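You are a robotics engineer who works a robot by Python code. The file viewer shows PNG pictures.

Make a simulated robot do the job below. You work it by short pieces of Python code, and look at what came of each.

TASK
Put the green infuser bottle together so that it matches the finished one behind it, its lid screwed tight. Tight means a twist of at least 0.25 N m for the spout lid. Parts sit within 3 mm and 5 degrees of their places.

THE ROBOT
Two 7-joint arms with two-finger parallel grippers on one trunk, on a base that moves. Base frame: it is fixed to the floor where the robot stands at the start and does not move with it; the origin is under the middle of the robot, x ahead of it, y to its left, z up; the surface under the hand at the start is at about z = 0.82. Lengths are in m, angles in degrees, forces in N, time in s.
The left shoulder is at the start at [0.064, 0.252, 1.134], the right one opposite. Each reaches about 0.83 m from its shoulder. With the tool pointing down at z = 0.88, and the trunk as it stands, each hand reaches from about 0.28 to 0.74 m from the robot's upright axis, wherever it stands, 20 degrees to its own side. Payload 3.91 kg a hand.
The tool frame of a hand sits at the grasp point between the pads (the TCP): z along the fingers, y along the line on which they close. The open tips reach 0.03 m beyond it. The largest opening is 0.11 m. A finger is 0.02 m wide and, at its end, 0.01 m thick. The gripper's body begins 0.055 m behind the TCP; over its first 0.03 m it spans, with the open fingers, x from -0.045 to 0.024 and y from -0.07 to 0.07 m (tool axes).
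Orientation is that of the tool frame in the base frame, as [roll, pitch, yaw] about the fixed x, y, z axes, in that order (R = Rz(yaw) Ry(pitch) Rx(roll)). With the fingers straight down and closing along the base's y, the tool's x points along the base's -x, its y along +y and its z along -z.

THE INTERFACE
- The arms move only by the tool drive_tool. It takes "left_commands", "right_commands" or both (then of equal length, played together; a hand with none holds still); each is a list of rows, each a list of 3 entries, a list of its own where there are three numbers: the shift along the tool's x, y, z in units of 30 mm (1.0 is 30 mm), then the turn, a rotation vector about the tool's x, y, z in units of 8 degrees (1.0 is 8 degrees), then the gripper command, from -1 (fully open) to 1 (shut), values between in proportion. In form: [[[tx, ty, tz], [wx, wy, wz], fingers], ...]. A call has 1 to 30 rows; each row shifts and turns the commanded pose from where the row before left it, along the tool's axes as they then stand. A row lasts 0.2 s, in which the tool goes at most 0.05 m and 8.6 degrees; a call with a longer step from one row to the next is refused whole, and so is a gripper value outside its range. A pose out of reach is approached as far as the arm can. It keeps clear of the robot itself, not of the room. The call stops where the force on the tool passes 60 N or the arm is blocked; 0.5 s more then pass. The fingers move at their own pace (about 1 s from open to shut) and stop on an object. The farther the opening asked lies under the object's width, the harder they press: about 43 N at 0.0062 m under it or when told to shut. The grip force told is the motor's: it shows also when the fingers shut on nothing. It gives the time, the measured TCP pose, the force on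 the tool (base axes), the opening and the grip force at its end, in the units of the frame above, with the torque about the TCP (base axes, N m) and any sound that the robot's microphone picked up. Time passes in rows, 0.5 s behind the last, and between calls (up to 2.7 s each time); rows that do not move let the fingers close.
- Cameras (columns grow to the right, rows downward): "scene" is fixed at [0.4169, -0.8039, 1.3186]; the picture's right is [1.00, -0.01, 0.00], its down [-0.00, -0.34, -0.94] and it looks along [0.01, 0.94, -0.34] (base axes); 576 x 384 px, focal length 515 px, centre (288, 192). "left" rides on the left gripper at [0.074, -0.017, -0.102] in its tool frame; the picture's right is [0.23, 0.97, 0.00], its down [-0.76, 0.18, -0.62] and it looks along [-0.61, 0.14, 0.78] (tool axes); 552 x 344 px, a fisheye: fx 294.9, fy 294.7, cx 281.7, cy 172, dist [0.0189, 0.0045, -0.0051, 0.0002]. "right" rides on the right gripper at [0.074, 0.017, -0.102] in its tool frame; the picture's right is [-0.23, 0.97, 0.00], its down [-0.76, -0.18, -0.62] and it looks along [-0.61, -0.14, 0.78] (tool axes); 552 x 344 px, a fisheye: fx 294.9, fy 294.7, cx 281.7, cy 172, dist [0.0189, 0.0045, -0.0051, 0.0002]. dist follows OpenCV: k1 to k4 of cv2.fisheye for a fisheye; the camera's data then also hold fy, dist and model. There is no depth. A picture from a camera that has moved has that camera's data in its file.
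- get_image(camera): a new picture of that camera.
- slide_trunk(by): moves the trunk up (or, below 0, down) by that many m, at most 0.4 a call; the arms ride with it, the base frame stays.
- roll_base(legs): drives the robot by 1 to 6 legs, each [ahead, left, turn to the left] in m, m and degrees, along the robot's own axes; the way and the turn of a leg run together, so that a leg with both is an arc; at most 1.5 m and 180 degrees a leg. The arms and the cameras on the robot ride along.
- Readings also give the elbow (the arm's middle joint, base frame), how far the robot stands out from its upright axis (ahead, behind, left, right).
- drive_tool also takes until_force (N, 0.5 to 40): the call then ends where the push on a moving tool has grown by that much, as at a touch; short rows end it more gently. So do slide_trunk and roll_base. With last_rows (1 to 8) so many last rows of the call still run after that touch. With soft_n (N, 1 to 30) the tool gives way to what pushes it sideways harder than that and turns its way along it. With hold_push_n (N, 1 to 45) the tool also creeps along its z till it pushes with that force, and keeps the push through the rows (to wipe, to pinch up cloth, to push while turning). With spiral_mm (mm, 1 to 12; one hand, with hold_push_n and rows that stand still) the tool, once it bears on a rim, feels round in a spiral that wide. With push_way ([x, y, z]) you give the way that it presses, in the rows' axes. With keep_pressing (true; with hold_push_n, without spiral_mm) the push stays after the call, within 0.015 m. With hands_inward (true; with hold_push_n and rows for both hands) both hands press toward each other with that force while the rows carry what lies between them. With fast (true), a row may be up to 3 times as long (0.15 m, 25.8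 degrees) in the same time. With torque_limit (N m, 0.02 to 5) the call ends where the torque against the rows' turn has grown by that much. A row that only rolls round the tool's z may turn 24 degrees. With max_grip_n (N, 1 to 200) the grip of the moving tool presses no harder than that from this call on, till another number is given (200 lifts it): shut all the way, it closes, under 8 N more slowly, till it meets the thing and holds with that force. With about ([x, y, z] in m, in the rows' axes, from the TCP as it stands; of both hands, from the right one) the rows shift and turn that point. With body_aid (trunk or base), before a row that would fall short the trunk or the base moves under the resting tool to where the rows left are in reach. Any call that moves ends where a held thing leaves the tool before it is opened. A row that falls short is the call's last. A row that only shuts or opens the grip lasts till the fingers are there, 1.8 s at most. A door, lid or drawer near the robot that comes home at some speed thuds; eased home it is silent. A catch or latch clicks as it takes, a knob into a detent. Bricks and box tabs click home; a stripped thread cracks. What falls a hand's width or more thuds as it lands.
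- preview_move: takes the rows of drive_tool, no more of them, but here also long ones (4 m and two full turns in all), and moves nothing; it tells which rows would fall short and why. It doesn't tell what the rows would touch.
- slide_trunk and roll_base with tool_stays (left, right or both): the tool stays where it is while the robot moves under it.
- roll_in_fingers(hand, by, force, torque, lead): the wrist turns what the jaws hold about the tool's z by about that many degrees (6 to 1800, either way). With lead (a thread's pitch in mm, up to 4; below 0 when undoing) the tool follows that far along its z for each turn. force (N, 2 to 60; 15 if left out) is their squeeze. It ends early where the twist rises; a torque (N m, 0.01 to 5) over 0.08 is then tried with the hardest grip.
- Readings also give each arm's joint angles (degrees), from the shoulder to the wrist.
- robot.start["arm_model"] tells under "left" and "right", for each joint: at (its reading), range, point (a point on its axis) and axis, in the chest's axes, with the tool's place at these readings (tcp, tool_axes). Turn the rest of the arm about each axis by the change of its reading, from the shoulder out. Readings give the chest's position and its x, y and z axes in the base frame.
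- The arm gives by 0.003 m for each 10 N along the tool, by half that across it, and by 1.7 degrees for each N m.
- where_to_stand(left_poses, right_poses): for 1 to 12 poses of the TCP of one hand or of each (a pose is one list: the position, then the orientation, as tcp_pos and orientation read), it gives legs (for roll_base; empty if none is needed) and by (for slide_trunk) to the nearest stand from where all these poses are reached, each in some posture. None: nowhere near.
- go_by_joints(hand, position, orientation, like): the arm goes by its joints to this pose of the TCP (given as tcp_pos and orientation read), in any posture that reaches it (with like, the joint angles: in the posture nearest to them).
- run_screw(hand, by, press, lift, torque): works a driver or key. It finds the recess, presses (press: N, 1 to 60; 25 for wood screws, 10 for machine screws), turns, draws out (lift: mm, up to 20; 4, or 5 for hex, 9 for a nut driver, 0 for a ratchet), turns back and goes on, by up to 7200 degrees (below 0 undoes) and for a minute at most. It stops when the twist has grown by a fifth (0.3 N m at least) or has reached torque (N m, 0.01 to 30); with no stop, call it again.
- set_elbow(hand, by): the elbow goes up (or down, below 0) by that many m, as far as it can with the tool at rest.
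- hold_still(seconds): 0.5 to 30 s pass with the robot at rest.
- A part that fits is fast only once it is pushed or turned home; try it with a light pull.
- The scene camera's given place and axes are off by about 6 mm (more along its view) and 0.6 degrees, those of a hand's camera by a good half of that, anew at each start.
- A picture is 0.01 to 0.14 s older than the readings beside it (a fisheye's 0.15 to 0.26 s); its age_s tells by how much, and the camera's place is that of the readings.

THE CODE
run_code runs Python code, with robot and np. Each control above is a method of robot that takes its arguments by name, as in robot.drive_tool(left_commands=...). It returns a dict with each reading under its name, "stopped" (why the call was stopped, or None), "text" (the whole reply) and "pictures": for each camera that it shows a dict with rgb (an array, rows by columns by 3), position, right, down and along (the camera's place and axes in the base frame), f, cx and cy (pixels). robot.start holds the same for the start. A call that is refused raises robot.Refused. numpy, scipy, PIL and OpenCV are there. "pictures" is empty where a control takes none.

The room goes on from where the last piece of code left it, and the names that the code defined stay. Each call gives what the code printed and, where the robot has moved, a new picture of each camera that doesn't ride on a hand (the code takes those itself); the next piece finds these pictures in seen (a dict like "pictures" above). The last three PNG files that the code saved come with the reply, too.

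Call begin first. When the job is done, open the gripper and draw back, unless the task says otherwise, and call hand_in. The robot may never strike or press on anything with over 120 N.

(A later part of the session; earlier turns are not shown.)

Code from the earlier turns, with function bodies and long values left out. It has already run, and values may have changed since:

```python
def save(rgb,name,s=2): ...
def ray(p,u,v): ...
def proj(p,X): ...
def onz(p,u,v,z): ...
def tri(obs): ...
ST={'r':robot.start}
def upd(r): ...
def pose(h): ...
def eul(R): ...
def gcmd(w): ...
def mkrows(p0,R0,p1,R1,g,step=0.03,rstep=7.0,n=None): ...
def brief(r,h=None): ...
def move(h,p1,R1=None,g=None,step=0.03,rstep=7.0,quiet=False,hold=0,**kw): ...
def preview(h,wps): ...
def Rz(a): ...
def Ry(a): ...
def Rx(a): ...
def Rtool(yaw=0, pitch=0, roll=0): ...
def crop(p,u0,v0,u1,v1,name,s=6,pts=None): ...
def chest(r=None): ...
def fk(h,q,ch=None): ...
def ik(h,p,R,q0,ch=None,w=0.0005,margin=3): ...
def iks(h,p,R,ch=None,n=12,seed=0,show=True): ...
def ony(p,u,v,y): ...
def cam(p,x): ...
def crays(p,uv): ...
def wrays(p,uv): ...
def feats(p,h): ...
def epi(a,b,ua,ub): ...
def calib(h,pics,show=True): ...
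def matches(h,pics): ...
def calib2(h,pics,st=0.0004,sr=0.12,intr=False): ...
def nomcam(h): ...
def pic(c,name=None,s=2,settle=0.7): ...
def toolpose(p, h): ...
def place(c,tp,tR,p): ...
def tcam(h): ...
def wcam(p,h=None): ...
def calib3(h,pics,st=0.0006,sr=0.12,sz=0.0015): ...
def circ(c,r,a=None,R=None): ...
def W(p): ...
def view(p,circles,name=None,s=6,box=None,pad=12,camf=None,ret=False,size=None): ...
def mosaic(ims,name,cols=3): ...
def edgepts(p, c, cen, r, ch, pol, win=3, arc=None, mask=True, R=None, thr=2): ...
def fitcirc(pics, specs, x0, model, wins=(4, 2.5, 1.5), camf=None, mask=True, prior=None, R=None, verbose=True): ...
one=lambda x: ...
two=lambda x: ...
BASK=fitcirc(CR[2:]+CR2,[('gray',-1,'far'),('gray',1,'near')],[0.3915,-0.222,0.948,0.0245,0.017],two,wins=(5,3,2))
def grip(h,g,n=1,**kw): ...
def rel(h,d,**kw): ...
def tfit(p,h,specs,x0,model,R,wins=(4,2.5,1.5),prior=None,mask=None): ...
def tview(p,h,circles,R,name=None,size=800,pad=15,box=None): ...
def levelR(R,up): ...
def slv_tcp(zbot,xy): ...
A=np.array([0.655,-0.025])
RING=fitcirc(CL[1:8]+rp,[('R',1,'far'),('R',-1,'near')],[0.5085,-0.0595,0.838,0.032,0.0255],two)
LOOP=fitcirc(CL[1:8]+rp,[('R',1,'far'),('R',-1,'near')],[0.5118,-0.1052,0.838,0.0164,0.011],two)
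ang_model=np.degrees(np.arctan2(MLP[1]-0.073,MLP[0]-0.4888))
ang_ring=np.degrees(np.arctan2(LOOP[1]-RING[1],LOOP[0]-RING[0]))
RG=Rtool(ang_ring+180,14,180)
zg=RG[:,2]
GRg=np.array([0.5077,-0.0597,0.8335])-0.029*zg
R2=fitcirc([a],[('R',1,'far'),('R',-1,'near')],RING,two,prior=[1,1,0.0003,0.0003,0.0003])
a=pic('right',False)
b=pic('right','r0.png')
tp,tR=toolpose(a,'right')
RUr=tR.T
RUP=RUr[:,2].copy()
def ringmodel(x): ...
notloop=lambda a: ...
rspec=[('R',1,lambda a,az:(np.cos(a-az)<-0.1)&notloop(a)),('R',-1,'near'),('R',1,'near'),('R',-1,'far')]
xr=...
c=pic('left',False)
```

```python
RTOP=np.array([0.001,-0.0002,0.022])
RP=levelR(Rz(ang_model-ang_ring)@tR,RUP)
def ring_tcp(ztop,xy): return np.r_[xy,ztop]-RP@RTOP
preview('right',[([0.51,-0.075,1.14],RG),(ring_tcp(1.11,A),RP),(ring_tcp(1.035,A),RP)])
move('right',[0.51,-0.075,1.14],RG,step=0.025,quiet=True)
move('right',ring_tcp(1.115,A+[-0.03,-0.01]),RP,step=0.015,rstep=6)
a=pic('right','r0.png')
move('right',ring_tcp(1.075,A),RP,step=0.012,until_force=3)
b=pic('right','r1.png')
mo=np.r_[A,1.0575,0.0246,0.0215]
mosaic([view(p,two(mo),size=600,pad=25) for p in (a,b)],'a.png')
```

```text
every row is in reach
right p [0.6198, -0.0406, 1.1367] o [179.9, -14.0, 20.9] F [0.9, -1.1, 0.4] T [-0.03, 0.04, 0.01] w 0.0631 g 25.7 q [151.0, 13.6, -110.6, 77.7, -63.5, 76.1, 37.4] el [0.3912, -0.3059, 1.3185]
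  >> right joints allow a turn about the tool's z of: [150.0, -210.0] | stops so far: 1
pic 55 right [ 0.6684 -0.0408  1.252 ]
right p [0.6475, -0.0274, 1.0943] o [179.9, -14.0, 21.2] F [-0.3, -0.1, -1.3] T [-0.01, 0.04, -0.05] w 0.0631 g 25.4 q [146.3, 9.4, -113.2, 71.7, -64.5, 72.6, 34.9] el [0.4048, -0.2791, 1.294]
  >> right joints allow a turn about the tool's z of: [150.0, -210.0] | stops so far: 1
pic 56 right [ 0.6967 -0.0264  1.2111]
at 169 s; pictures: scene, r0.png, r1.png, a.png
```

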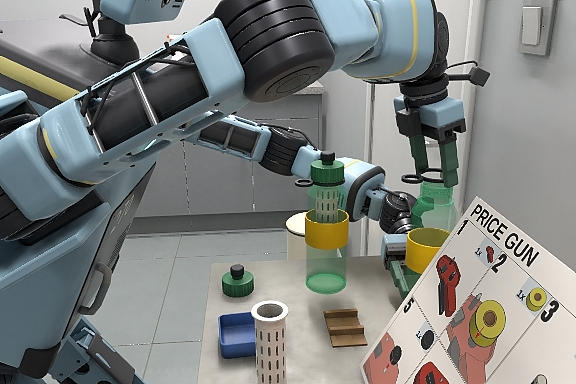

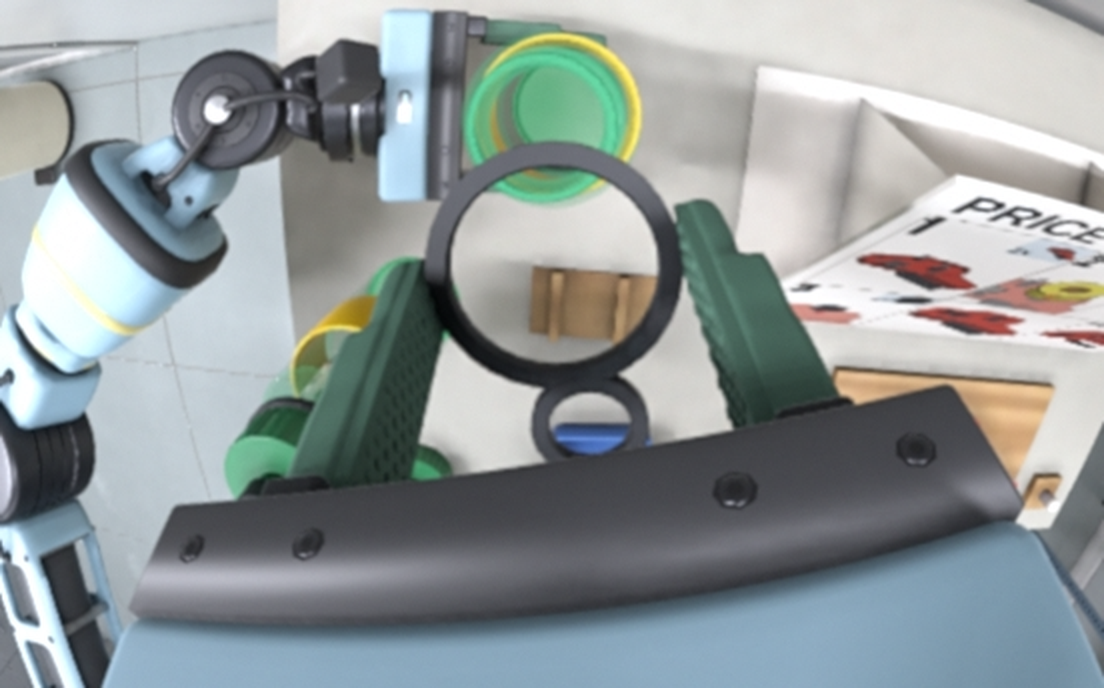

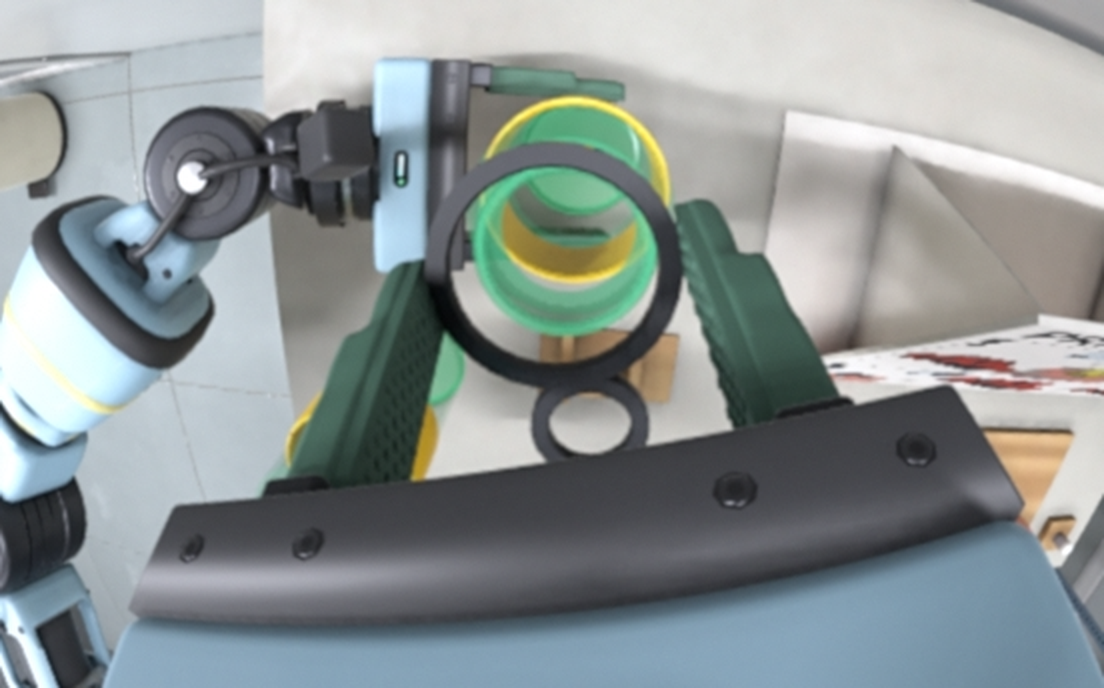

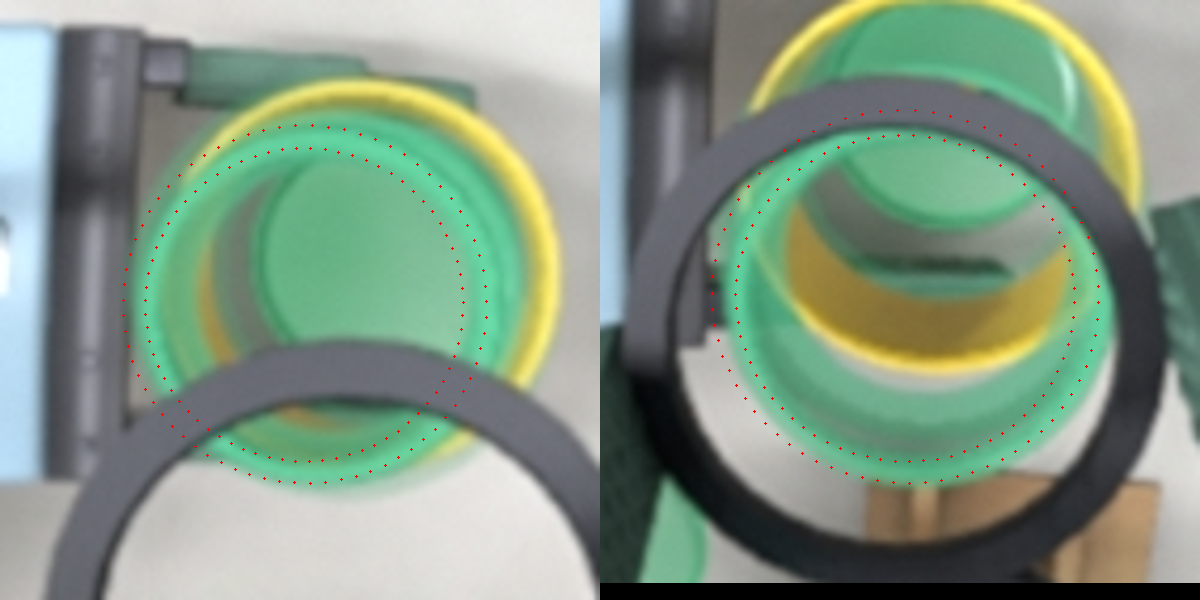

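```python
mspec=[('green',-1,lambda a,az:np.cos(a-az)<0.1)]
M3=fitcirc([a,b],mspec,[A[0],A[1]-0.0015,1.0575,0.0246],one,prior=[1,1,0.0003,0.0001])
move('right',ring_tcp(1.0655,M3[:2]),RP,step=0.004,until_force=3)
def align(p,ztop=1.0575):
    tp,tR=toolpose(p,'right')
    m=fitcirc([p],mspec,[M3[0],M3[1],ztop,0.0246],one,prior=[1,1,0.0002,0.0002],wins=(3,2))
    c=tp+tR@RTOP
    print('mouth',m,'ring',c,'diff mm',(m[:3]-c)*1e3,'axis',tR@RUP); return m,c
c=pic('right','r0.png'); m,cc=align(c)
view(c,one(m)+[(cc,0.026),(cc-[0,0,0.004],0.026),(cc,0.0317)],'a.png',size=900);
```

```text
[ 0.6548 -0.0268  1.0573  0.0246] n 93 med px 0.2
right p [0.6498, -0.0296, 1.0882] o [-179.9, -14.0, 20.7] F [0.5, 0.4, 0.1] T [-0.01, 0.01, -0.03] w 0.0631 g 25.3 q [145.7, 9.7, -113.6, 72.0, -65.1, 71.9, 35.5] el [0.4077, -0.2804, 1.2869]
  >> right joints allow a turn about the tool's z of: [150.0, -210.0] | stops so far: 1
pic 57 right [ 0.6994 -0.0285  1.2024]
[ 0.6554 -0.0267  1.0575  0.0245] n 51 med px 0.16
mouth [ 0.6554 -0.0267  1.0575  0.0245] ring [ 0.6554 -0.0269  1.0659] diff mm [-0.0406  0.2136 -8.3693] axis [-0.0011 -0.0002  1.    ]
at 170 s; pictures: scene, r0.png, a.png
```

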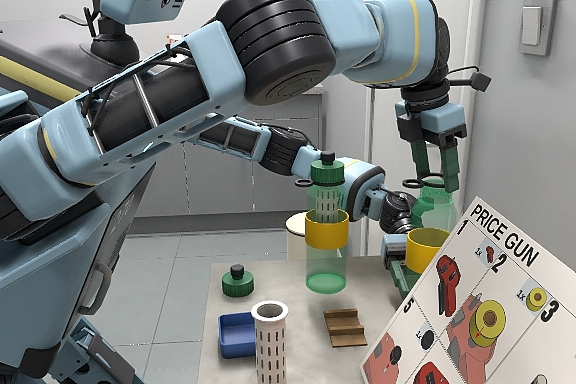

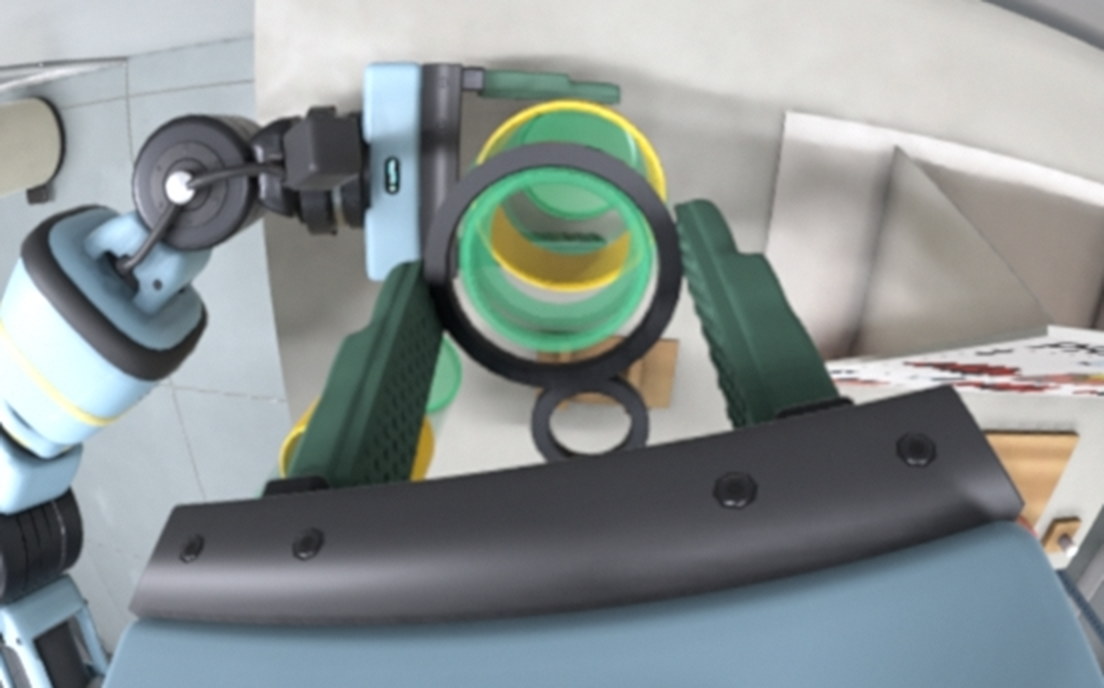

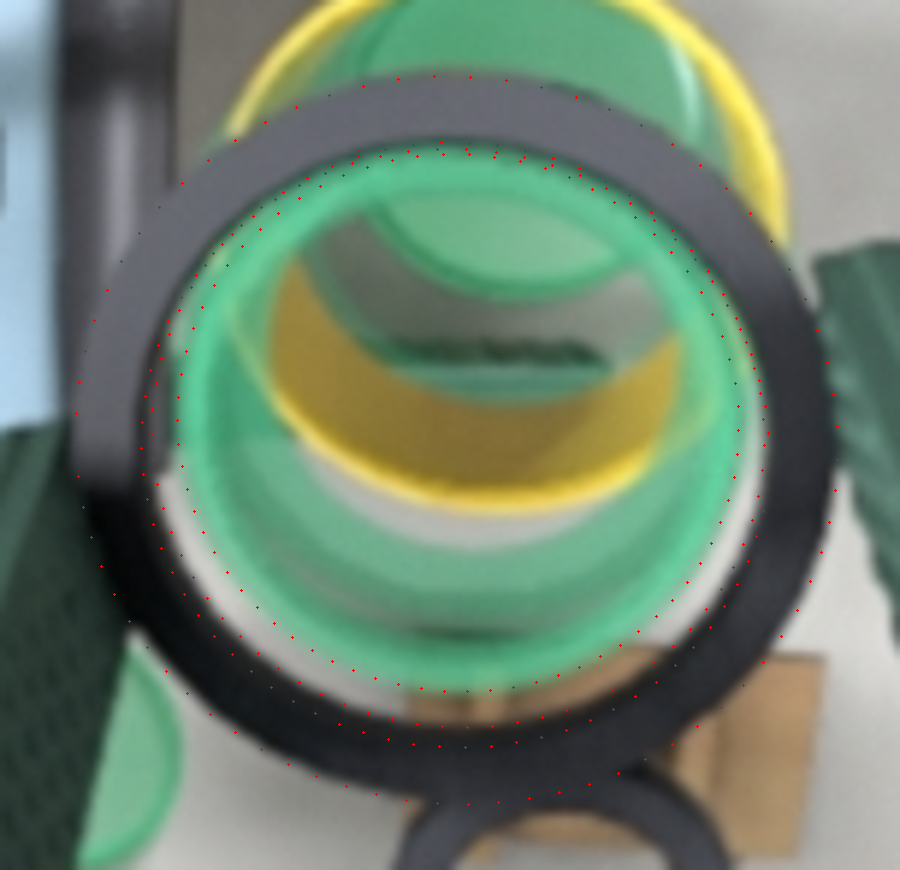

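```python
r=rel('right',[0.0002,0.0002,-0.014],step=0.002,until_force=3)
c=pic('right',False); 
if not r['stopped']:
    r=rel('right',[0,0,-0.021],step=0.0015,until_force=4)
d=pic('right','r0.png'); tp,tR=toolpose(d,'right'); print('ring top',tp+tR@RTOP); brief(ST['r'])
mosaic([tview(q,'right',[(RTOP,0.0317)],RUr,size=600,pad=30) for q in (c,d)],'a.png')
```

```text
right p [0.6501, -0.0274, 1.0742] o [-180.0, -14.0, 20.8] F [0.4, -1.4, 0.3] T [-0.01, 0.01, 0.0] w 0.0631 g 25.5 q [144.8, 9.7, -114.1, 73.0, -66.0, 70.6, 36.3] el [0.4121, -0.2816, 1.2853]
  >> right joints allow a turn about the tool's z of: [150.0, -210.0] | stops so far: 1
pic 58 right [ 0.6987 -0.0284  1.1898]
right p [0.6498, -0.028, 1.0583] o [-180.0, -14.0, 20.8] F [-0.3, -0.6, -0.1] T [-0.04, 0.03, -0.04] w 0.0631 g 25.4 q [143.6, 9.9, -114.8, 74.1, -67.2, 68.9, 37.1] el [0.4127, -0.2834, 1.2776]
STOPPED: stopped in row 13 (right hand): the force on the tool changed by as much as was asked; the commanded pose now lies on the row's line, as far along as the tool got
  >> right joints allow a turn about the tool's z of: [150.0, -210.0] | stops so far: 1 | stopped in row 13 (right hand): the force on the tool changed by as much as was asked; the commanded pose now lies on the row's line, as far along as the tool got
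pic 59 right [ 0.6994 -0.0288  1.1737]
ring top [ 0.6554 -0.0262  1.0364]
left p [0.6551, -0.0178, 0.8767] o [-179.6, -74.1, -86.4] F [0.8, 0.2, -0.5] T [0.01, 0.0, 0.02] w 0.0761 g 42.4 q [93.9, 21.4, -87.6, 62.9, -24.0, 41.2, -94.4] el [0.4061, 0.3451, 1.0155]
right p [0.6498, -0.028, 1.0583] o [-180.0, -14.0, 20.7] F [-0.1, 0.0, -0.3] T [-0.01, -0.01, -0.03] w 0.0631 g 26.1 q [143.6, 10.0, -114.8, 74.1, -67.2, 68.9, 37.1] el [0.4127, -0.2834, 1.2776]
  >> stops so far: 1
at 177 s; pictures: scene, r0.png, a.png
```

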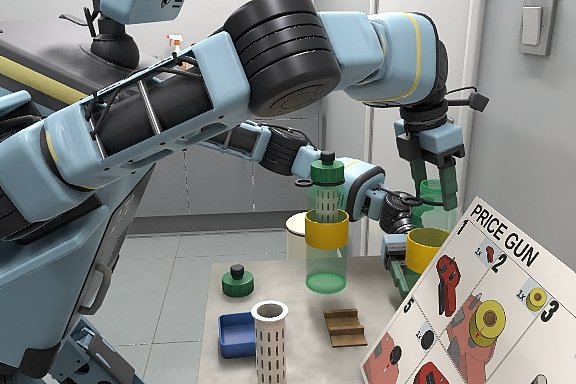

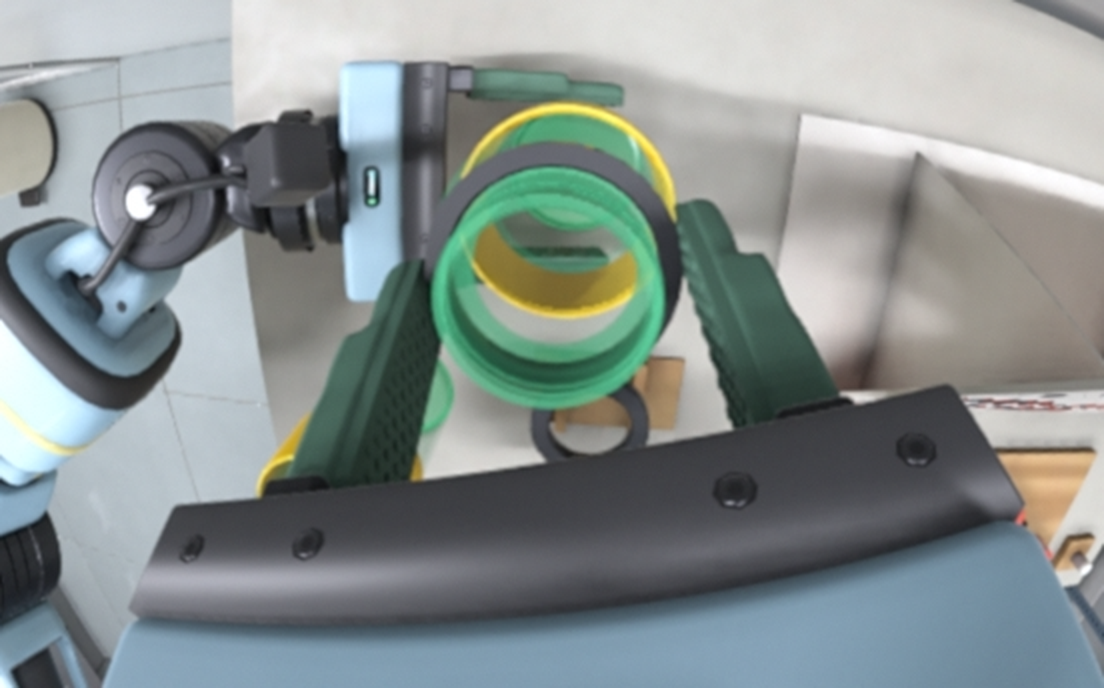

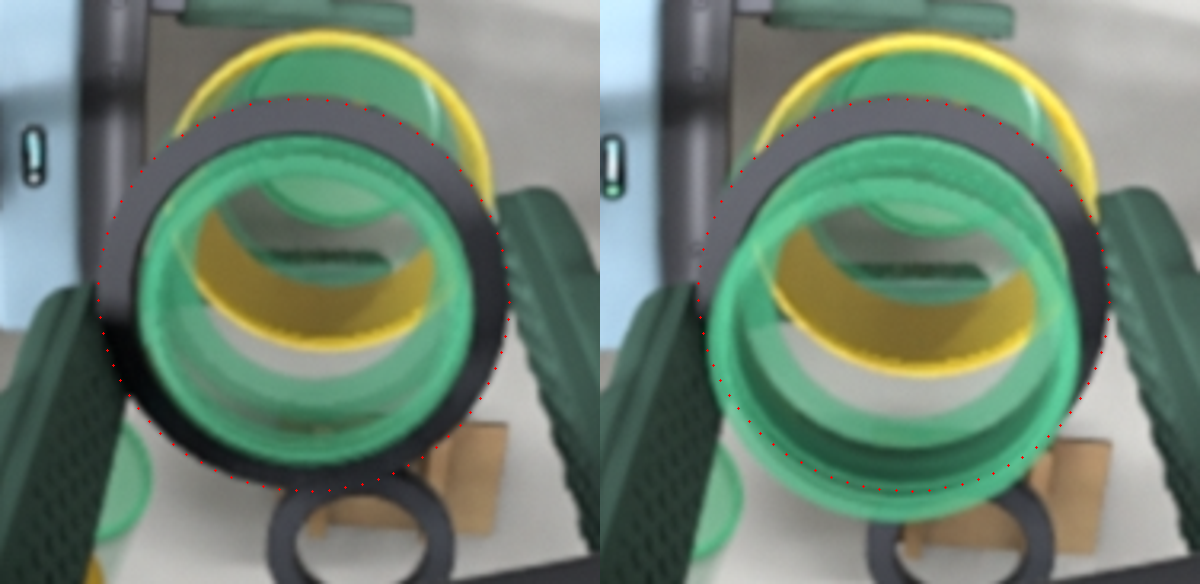

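```python
r=rel('right',[0,0,-0.005],step=0.0007,until_force=10)
print('ring top',pose('right')[0]+pose('right')[1]@RTOP)
d=pic('right',False); print('ring top',toolpose(d,'right')[0]+toolpose(d,'right')[1]@RTOP)
tview(d,'right',[(RTOP,0.0317)],RUr,'a.png',size=600,pad=30);
```

```text
right p [0.6487, -0.029, 1.0581] o [-179.9, -14.3, 20.7] F [1.9, 0.7, 9.8] T [-0.22, -0.12, -0.01] w 0.0631 g 25.2 q [143.6, 10.1, -114.8, 74.4, -67.4, 68.7, 37.4] el [0.4129, -0.2814, 1.2779]
  >> right joints allow a turn about the tool's z of: [150.0, -210.0] | stops so far: 1
ring top [ 0.6546 -0.0265  1.037 ]
pic 60 right [ 0.6989 -0.029   1.1751]
ring top [ 0.6549 -0.0268  1.037 ]
at 179 s; pictures: scene, a.png
```

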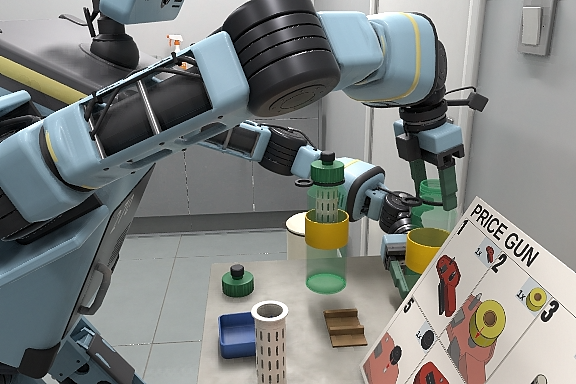

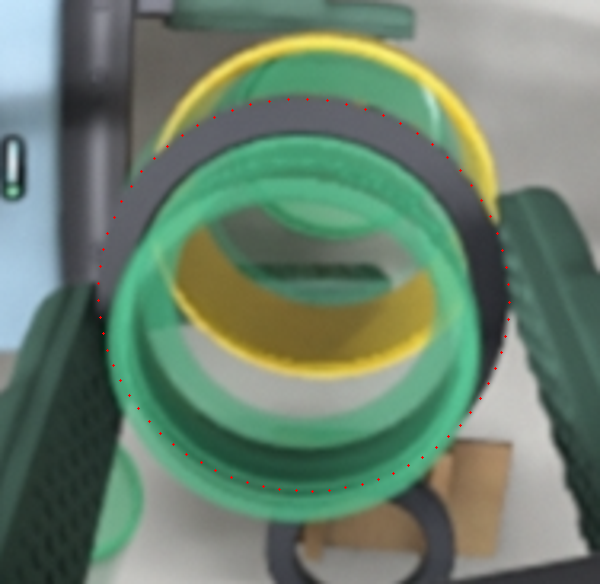

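```python
rel('right',[0,0,0.0028],quiet=True,hold=1)
d0=pic('right',False)
grip('right',gcmd(0.085),3)
d1=pic('right',False)
mosaic([tview(q,'right',[(RTOP,0.0317)],RUr,size=600,pad=30) for q in (d0,d1)],'a.png')
rel('right',[0,0,0.08],step=0.015)
move('right',[0.57,-0.13,1.15],Rtool(45,25,180),step=0.02)
d2=pic('right','r0.png')
```

```text
pic 61 right [ 0.6986 -0.03    1.1732]
right p [0.6491, -0.0291, 1.0583] o [-179.9, -14.1, 20.6] F [-0.1, -0.5, -0.1] T [0.04, -0.02, 0.03] w 0.0848 g 0.1 q [143.6, 10.1, -114.7, 74.3, -67.3, 68.8, 37.2] el [0.4122, -0.2845, 1.2775]
  >> right joints allow a turn about the tool's z of: [150.0, -210.0] | stops so far: 1
pic 62 right [ 0.6985 -0.0298  1.1733]
right p [0.6501, -0.0302, 1.1365] o [-179.7, -13.8, 20.6] F [0.1, 0.0, -0.6] T [0.04, -0.02, -0.01] w 0.0848 g 0.0 q [148.0, 8.8, -110.2, 66.9, -63.0, 78.2, 32.6] el [0.4015, -0.2737, 1.3045]
  >> right joints allow a turn about the tool's z of: [150.0, -200.0] | stops so far: 1
right p [0.5701, -0.1281, 1.1472] o [-180.0, -25.3, 45.1] F [0.8, 0.0, 0.1] T [-0.02, 0.01, 0.02] w 0.0848 g 0.1 q [153.2, 39.2, -106.4, 103.1, -68.1, 67.1, 16.3] el [0.3371, -0.4403, 1.2967]
  >> right joints allow a turn about the tool's z of: [160.0, -190.0] | stops so far: 1
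pic 63 right [ 0.5965 -0.1262  1.2687]
at 187 s; pictures: scene, a.png, r0.png
```

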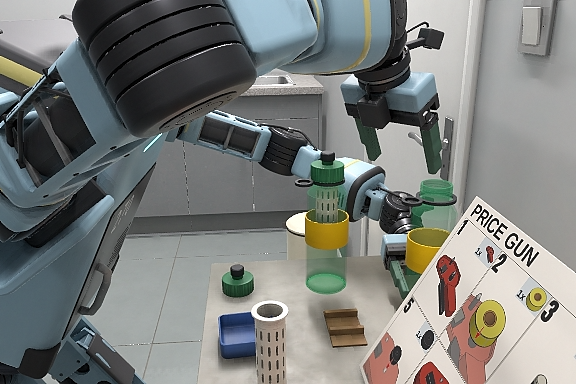

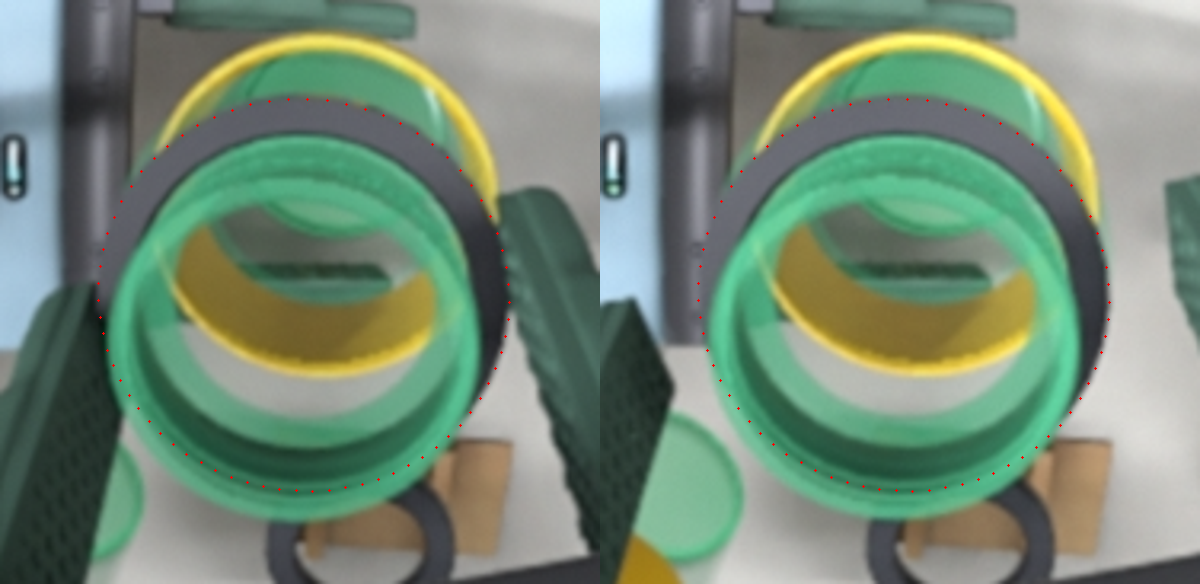

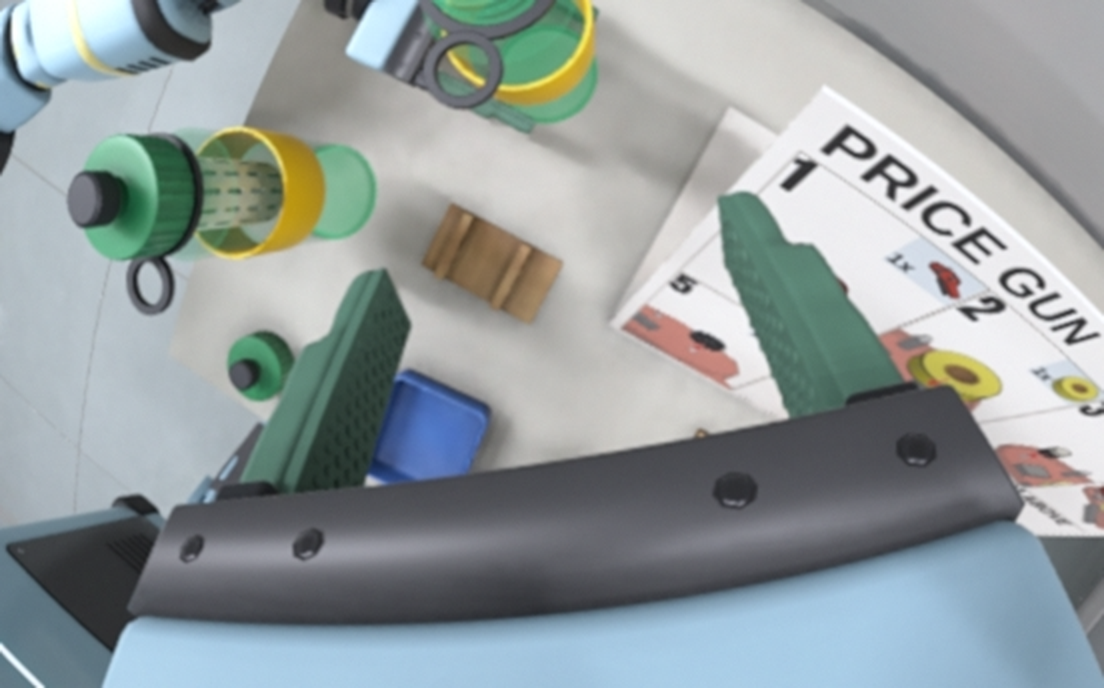

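```python
RK=Rtool(0,10,0); zk=RK[:,2]
GK=np.array([0.3917,-0.2202,0.953-0.0055])-0.0293*zk
RK2=Rtool(20,10,0)
preview('right',[([0.50,-0.18,1.15],Rtool(-70,5,0)),(GK+[0,0,0.1],RK),(GK,RK),([0.40,-0.21,1.12],RK),([0.52,-0.12,1.225],RK2),([0.65,-0.029,1.228],RK2),([0.65,-0.029,1.085],RK2)])
move('right',[0.50,-0.18,1.15],Rtool(-70,5,0),quiet=True,g=gcmd(0.07))
move('right',GK+[0,0,0.08],RK)
a=pic('right','r0.png')
bspec=[('gray',-1,'far'),('gray',1,None)]
B2=fitcirc([a],bspec,BASK,two,prior=[1,1,0.0003,0.0003,0.0003])
view(a,two(B2),'a.png',size=600,pad=30);
```

```text
right hand would fall short: row 3 (row 3: joint 4 at its end (1 is at the shoulder); short by 0.051 m and 0.0 degrees; another posture of the arm reaches the last pose; with body_aid the robot looks for a place from which the rows are in reach)
right p [0.3834, -0.2178, 1.0571] o [179.4, 10.1, 179.8] F [0.1, 0.0, -0.3] T [-0.02, 0.01, 0.0] w 0.0702 g 0.1 q [145.9, 58.9, -96.2, 142.2, -75.8, 88.1, -97.3] el [0.2849, -0.5195, 1.2331]
  >> right joints allow a turn about the tool's z of: [270.0, -70.0] | stops so far: 1
pic 64 right [ 0.2948 -0.2019  1.1443]
[ 0.3906 -0.2191  0.9528  0.0242  0.0168] n 137 med px 0.1
at 193 s; pictures: scene, r0.png, a.png
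```

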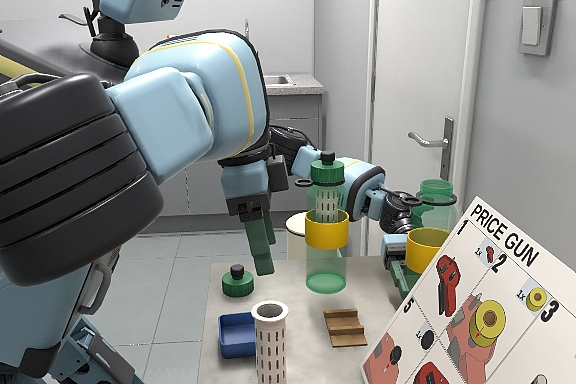

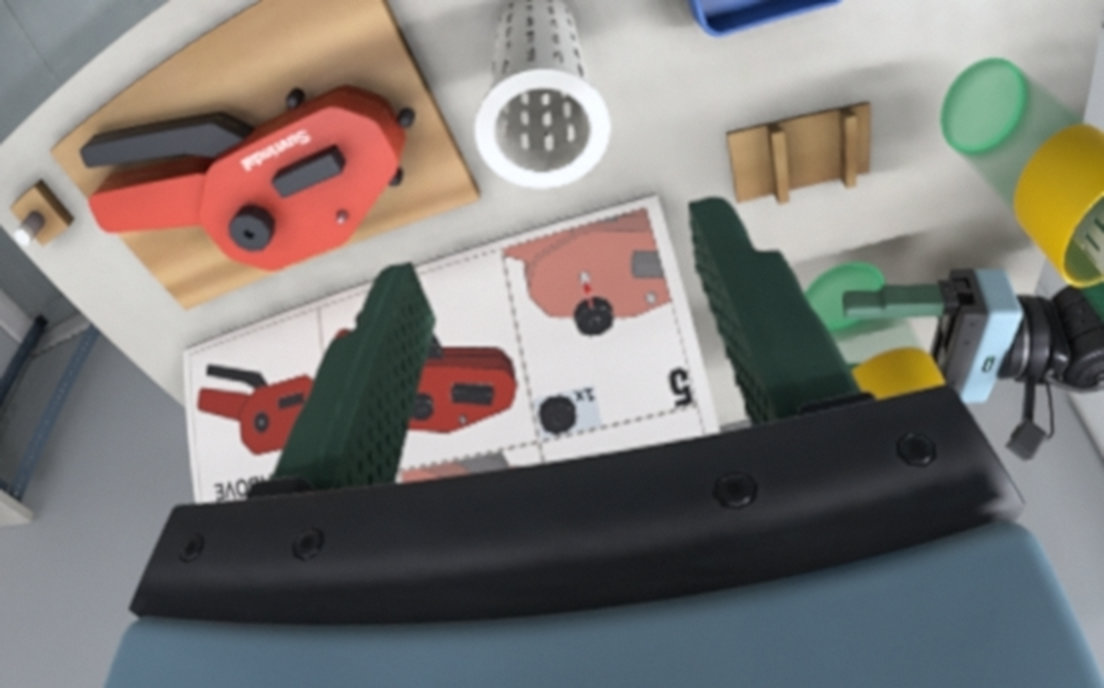

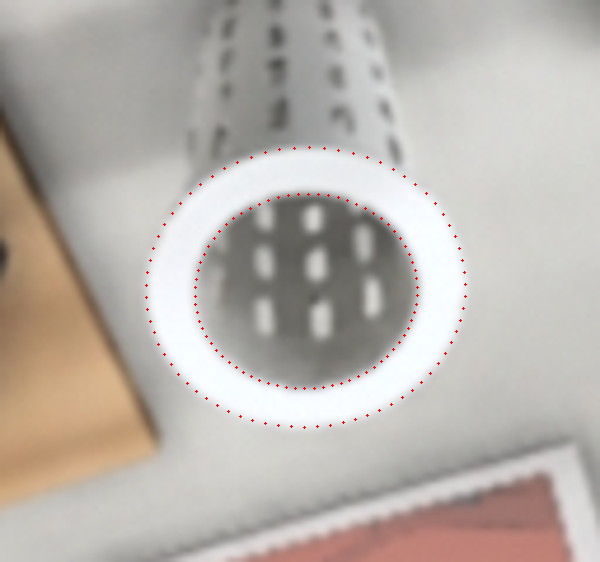

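```python
RK=Rtool(-85,10,0); zk=RK[:,2]
BK=np.array([0.3912,-0.2197,0.953])
GK=BK-[0,0,0.0055]-0.0293*zk
preview('right',[(GK+[0,0,0.08],RK),(GK,RK),([0.42,-0.2,1.12],RK),([0.52,-0.12,1.225],RK2),([0.65,-0.029,1.228],RK2),([0.65,-0.029,1.085],RK2)])
```

```text
every row is in reach
at 193 s; pictures: scene
```

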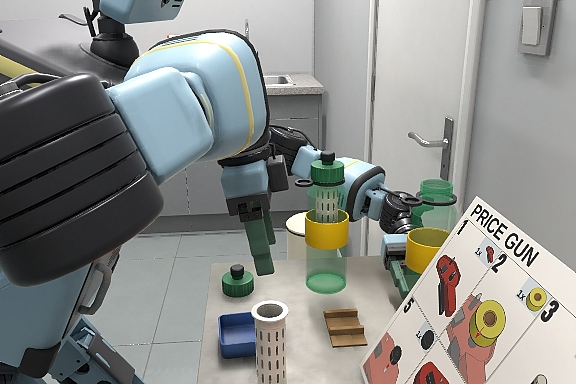

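```python
move('right',GK+[0,0,0.07],RK,quiet=True)
move('right',GK+[0,0,0.025],RK,step=0.012,quiet=True)
a=pic('right',False)
B2=fitcirc([a],bspec,BASK,two,prior=[1,1,0.0003,0.0003,0.0003])
if np.linalg.norm(B2[:2]-BK[:2])<0.003:
    BK[:2]=(BK[:2]+B2[:2])/2; GK=BK-[0,0,0.0055]-0.0293*zk
    move('right',GK,RK,step=0.005,until_force=3)
a=pic('right','r0.png')
B2=fitcirc([a],bspec,BASK,two,prior=[1,1,1,0.0001,0.0001])
tp,tR=toolpose(a,'right'); print('flange in tool',tR.T@(B2[:3]-tp))
s=robot.get_image(camera='scene')['pictures']['scene']; crop(s,220,260,330,360,'a.png',7)
```

```text
pic 65 right [ 0.3985 -0.1225  1.0874]
[ 0.3918 -0.2192  0.9528  0.0242  0.017 ] n 137 med px 0.1
right p [0.3916, -0.2143, 0.9773] o [179.9, 9.6, 94.8] F [0.0, 0.3, 1.0] T [-0.01, 0.02, -0.01] w 0.0702 g 0.0 q [143.7, 47.5, -112.8, 137.7, -81.1, 84.9, -9.2] el [0.3373, -0.4793, 1.237]
  >> right joints allow a turn about the tool's z of: [180.0, -160.0] | stops so far: 1
pic 66 right [ 0.4018 -0.1241  1.0632]
[ 0.3916 -0.2202  0.9525  0.0243  0.0171] n 137 med px 0.09
flange in tool [-0.0013 -0.0008  0.0244]
at 200 s; pictures: scene, r0.png, a.png
```

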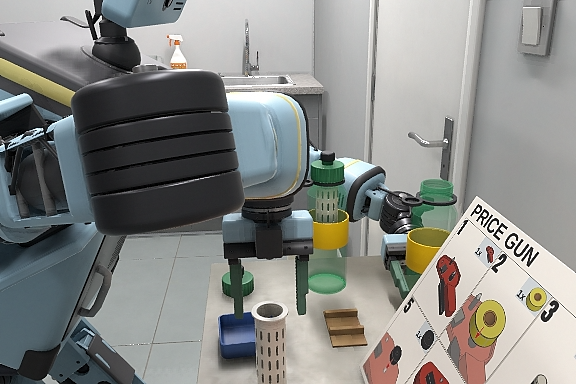

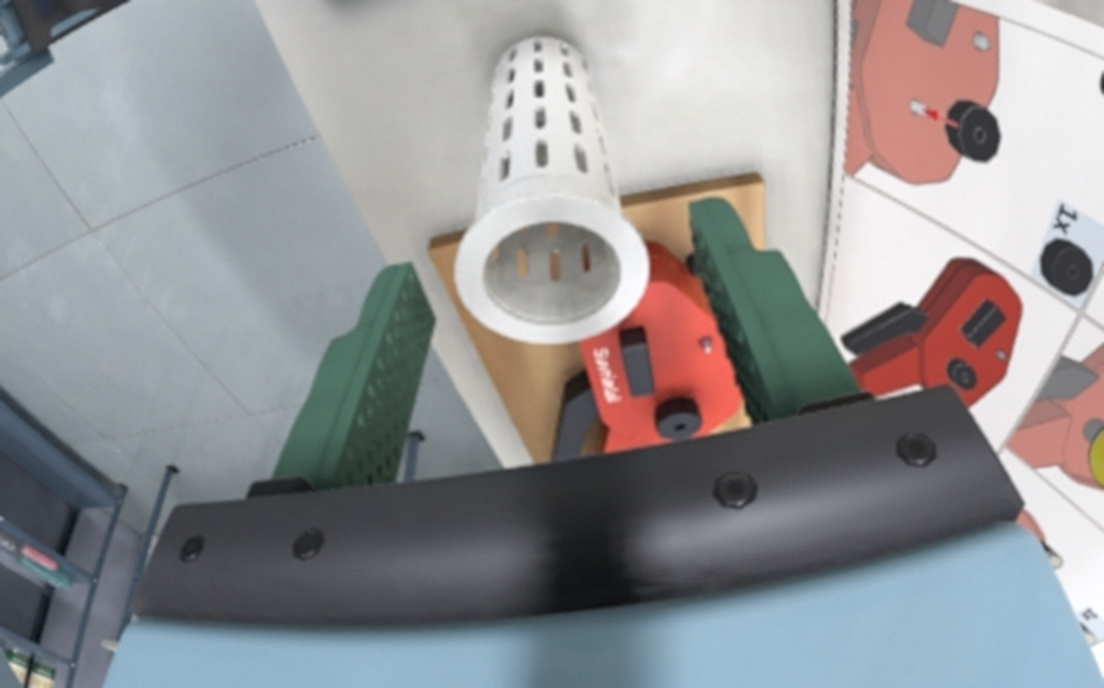

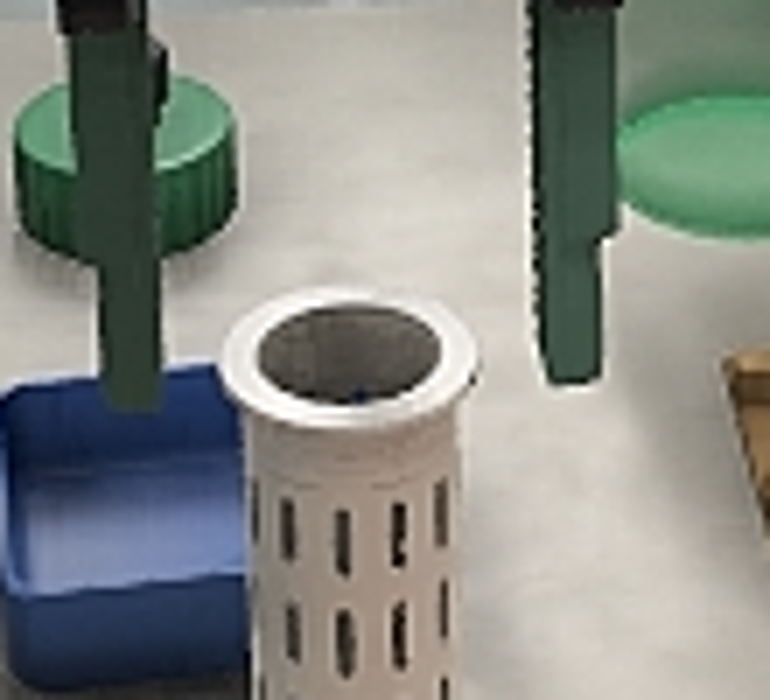

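```python
rel('right',pose('right')[1]@np.array([-0.0005,-0.0008,0.0008]),quiet=True)
grip('right',1,4,max_grip_n=20)
a=pic('right',False)
rel('right',[0,0,0.03],step=0.006)
b=pic('right','r0.png')
tp,tR=toolpose(a,'right'); RUk=tR.T; KUP=RUk[:,2].copy()
for q in (a,b):
    xk=tfit(q,'right',bspec,[-0.001,0,0.0235,0.0243,0.017],two,RUk,prior=[1,1,1,0.0001,0.0001])
KTOP=xk[:3].copy()
mosaic([tview(q,'right',two(xk)+[(KTOP-0.134*KUP,0.019),(KTOP-0.015*KUP,0.02)],RUk,size=700,pad=12) for q in (a,b)],'a.png')
```

```text
right p [0.3909, -0.2144, 0.9754] o [179.9, 9.6, 94.8] F [0.3, -0.2, 0.6] T [0.01, 0.0, -0.01] w 0.0476 g 16.7 q [143.7, 47.5, -112.7, 138.0, -81.1, 84.9, -8.9] el [0.3342, -0.4837, 1.2375]
  >> right joints allow a turn about the tool's z of: [180.0, -160.0] | stops so far: 1
pic 67 right [ 0.4003 -0.1243  1.0624]
right p [0.3908, -0.2152, 1.006] o [179.9, 9.6, 94.7] F [-0.5, 0.2, -0.7] T [-0.02, 0.0, 0.01] w 0.0476 g 16.8 q [146.1, 48.1, -110.3, 137.2, -76.6, 87.2, -10.6] el [0.3251, -0.4832, 1.249]
  >> right joints allow a turn about the tool's z of: [190.0, -160.0] | stops so far: 1
pic 68 right [ 0.3995 -0.1247  1.0929]
[-0.0014 -0.0001  0.0239  0.0242  0.0171] n 138 med px 0.1
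[-0.0014 -0.0001  0.0239  0.0242  0.0171] n 138 med px 0.1
at 206 s; pictures: scene, r0.png, a.png
```

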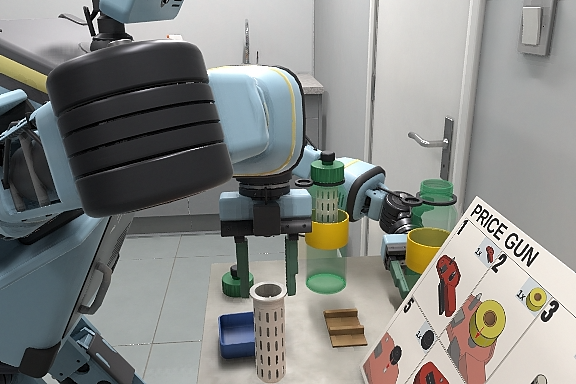

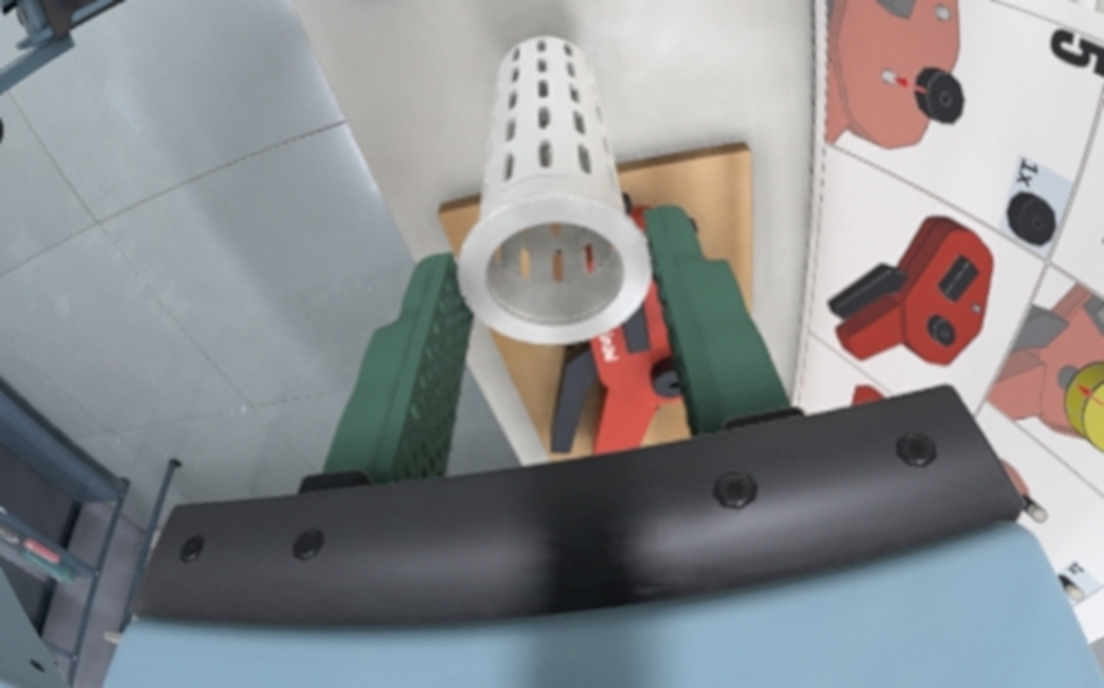

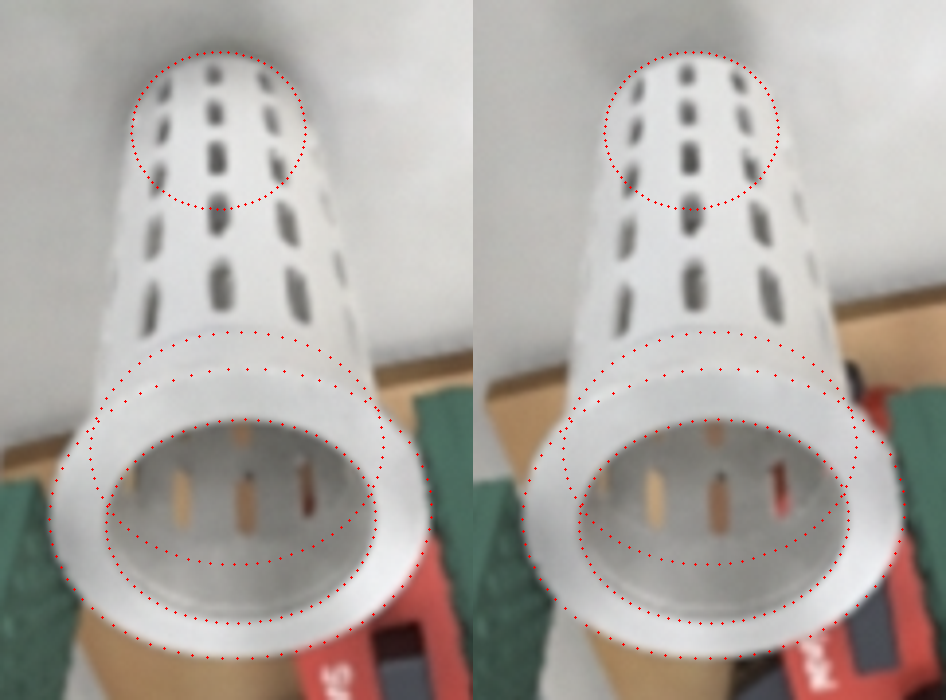

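```python
RKa=levelR(tR,KUP); RKb=Rz(105)@RKa
KBOT=KTOP-0.134*KUP
def bk_tcp(zbot,xy,R=None): return np.r_[xy,zbot]-(RKb if R is None else R)@KBOT
move('right',[0.43,-0.2,1.12],RKa,step=0.015,quiet=True)
move('right',[0.54,-0.11,1.235],RKb,step=0.015,rstep=5)
BM=np.array([0.6551,-0.0267])
move('right',bk_tcp(1.073,BM),RKb,step=0.012,until_force=3)
a=pic('right','r0.png')
tp,tR=toolpose(a,'right'); print('bottom',tp+tR@KBOT,'axis',tR@KUP)
view(a,[(np.r_[BM,1.0575],0.0246),(np.r_[BM,1.0575],0.0215),(tp+tR@KBOT,0.0192)],'a.png',size=800,pad=22);
s=robot.get_image(camera='scene')['pictures']['scene']; crop(s,380,80,490,240,'b.png',5)
```

```text
right p [0.5394, -0.1096, 1.2341] o [-179.9, 9.4, -160.1] F [-0.3, -0.6, -0.6] T [-0.01, 0.02, -0.02] w 0.0476 g 17.0 q [146.7, 25.8, -81.2, 86.4, -70.2, 105.6, -134.2] el [0.3829, -0.3696, 1.2957]
  >> right joints allow a turn about the tool's z of: [310.0, -40.0] | stops so far: 1
right p [0.6501, -0.0293, 1.2319] o [-179.7, 9.8, -160.2] F [0.8, 0.8, -0.8] T [0.03, 0.02, -0.04] w 0.0476 g 16.7 q [144.3, 0.0, -85.1, 42.1, -79.0, 104.3, -154.7] el [0.4031, -0.2224, 1.2907]
  >> right joints allow a turn about the tool's z of: [330.0, -10.0] | stops so far: 1
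pic 69 right [ 0.5594 -0.0436  1.3167]
bottom [ 0.6559 -0.0281  1.0729] axis [-0.0039  0.0045  1.    ]
at 219 s; pictures: scene, r0.png, a.png, b.png
```

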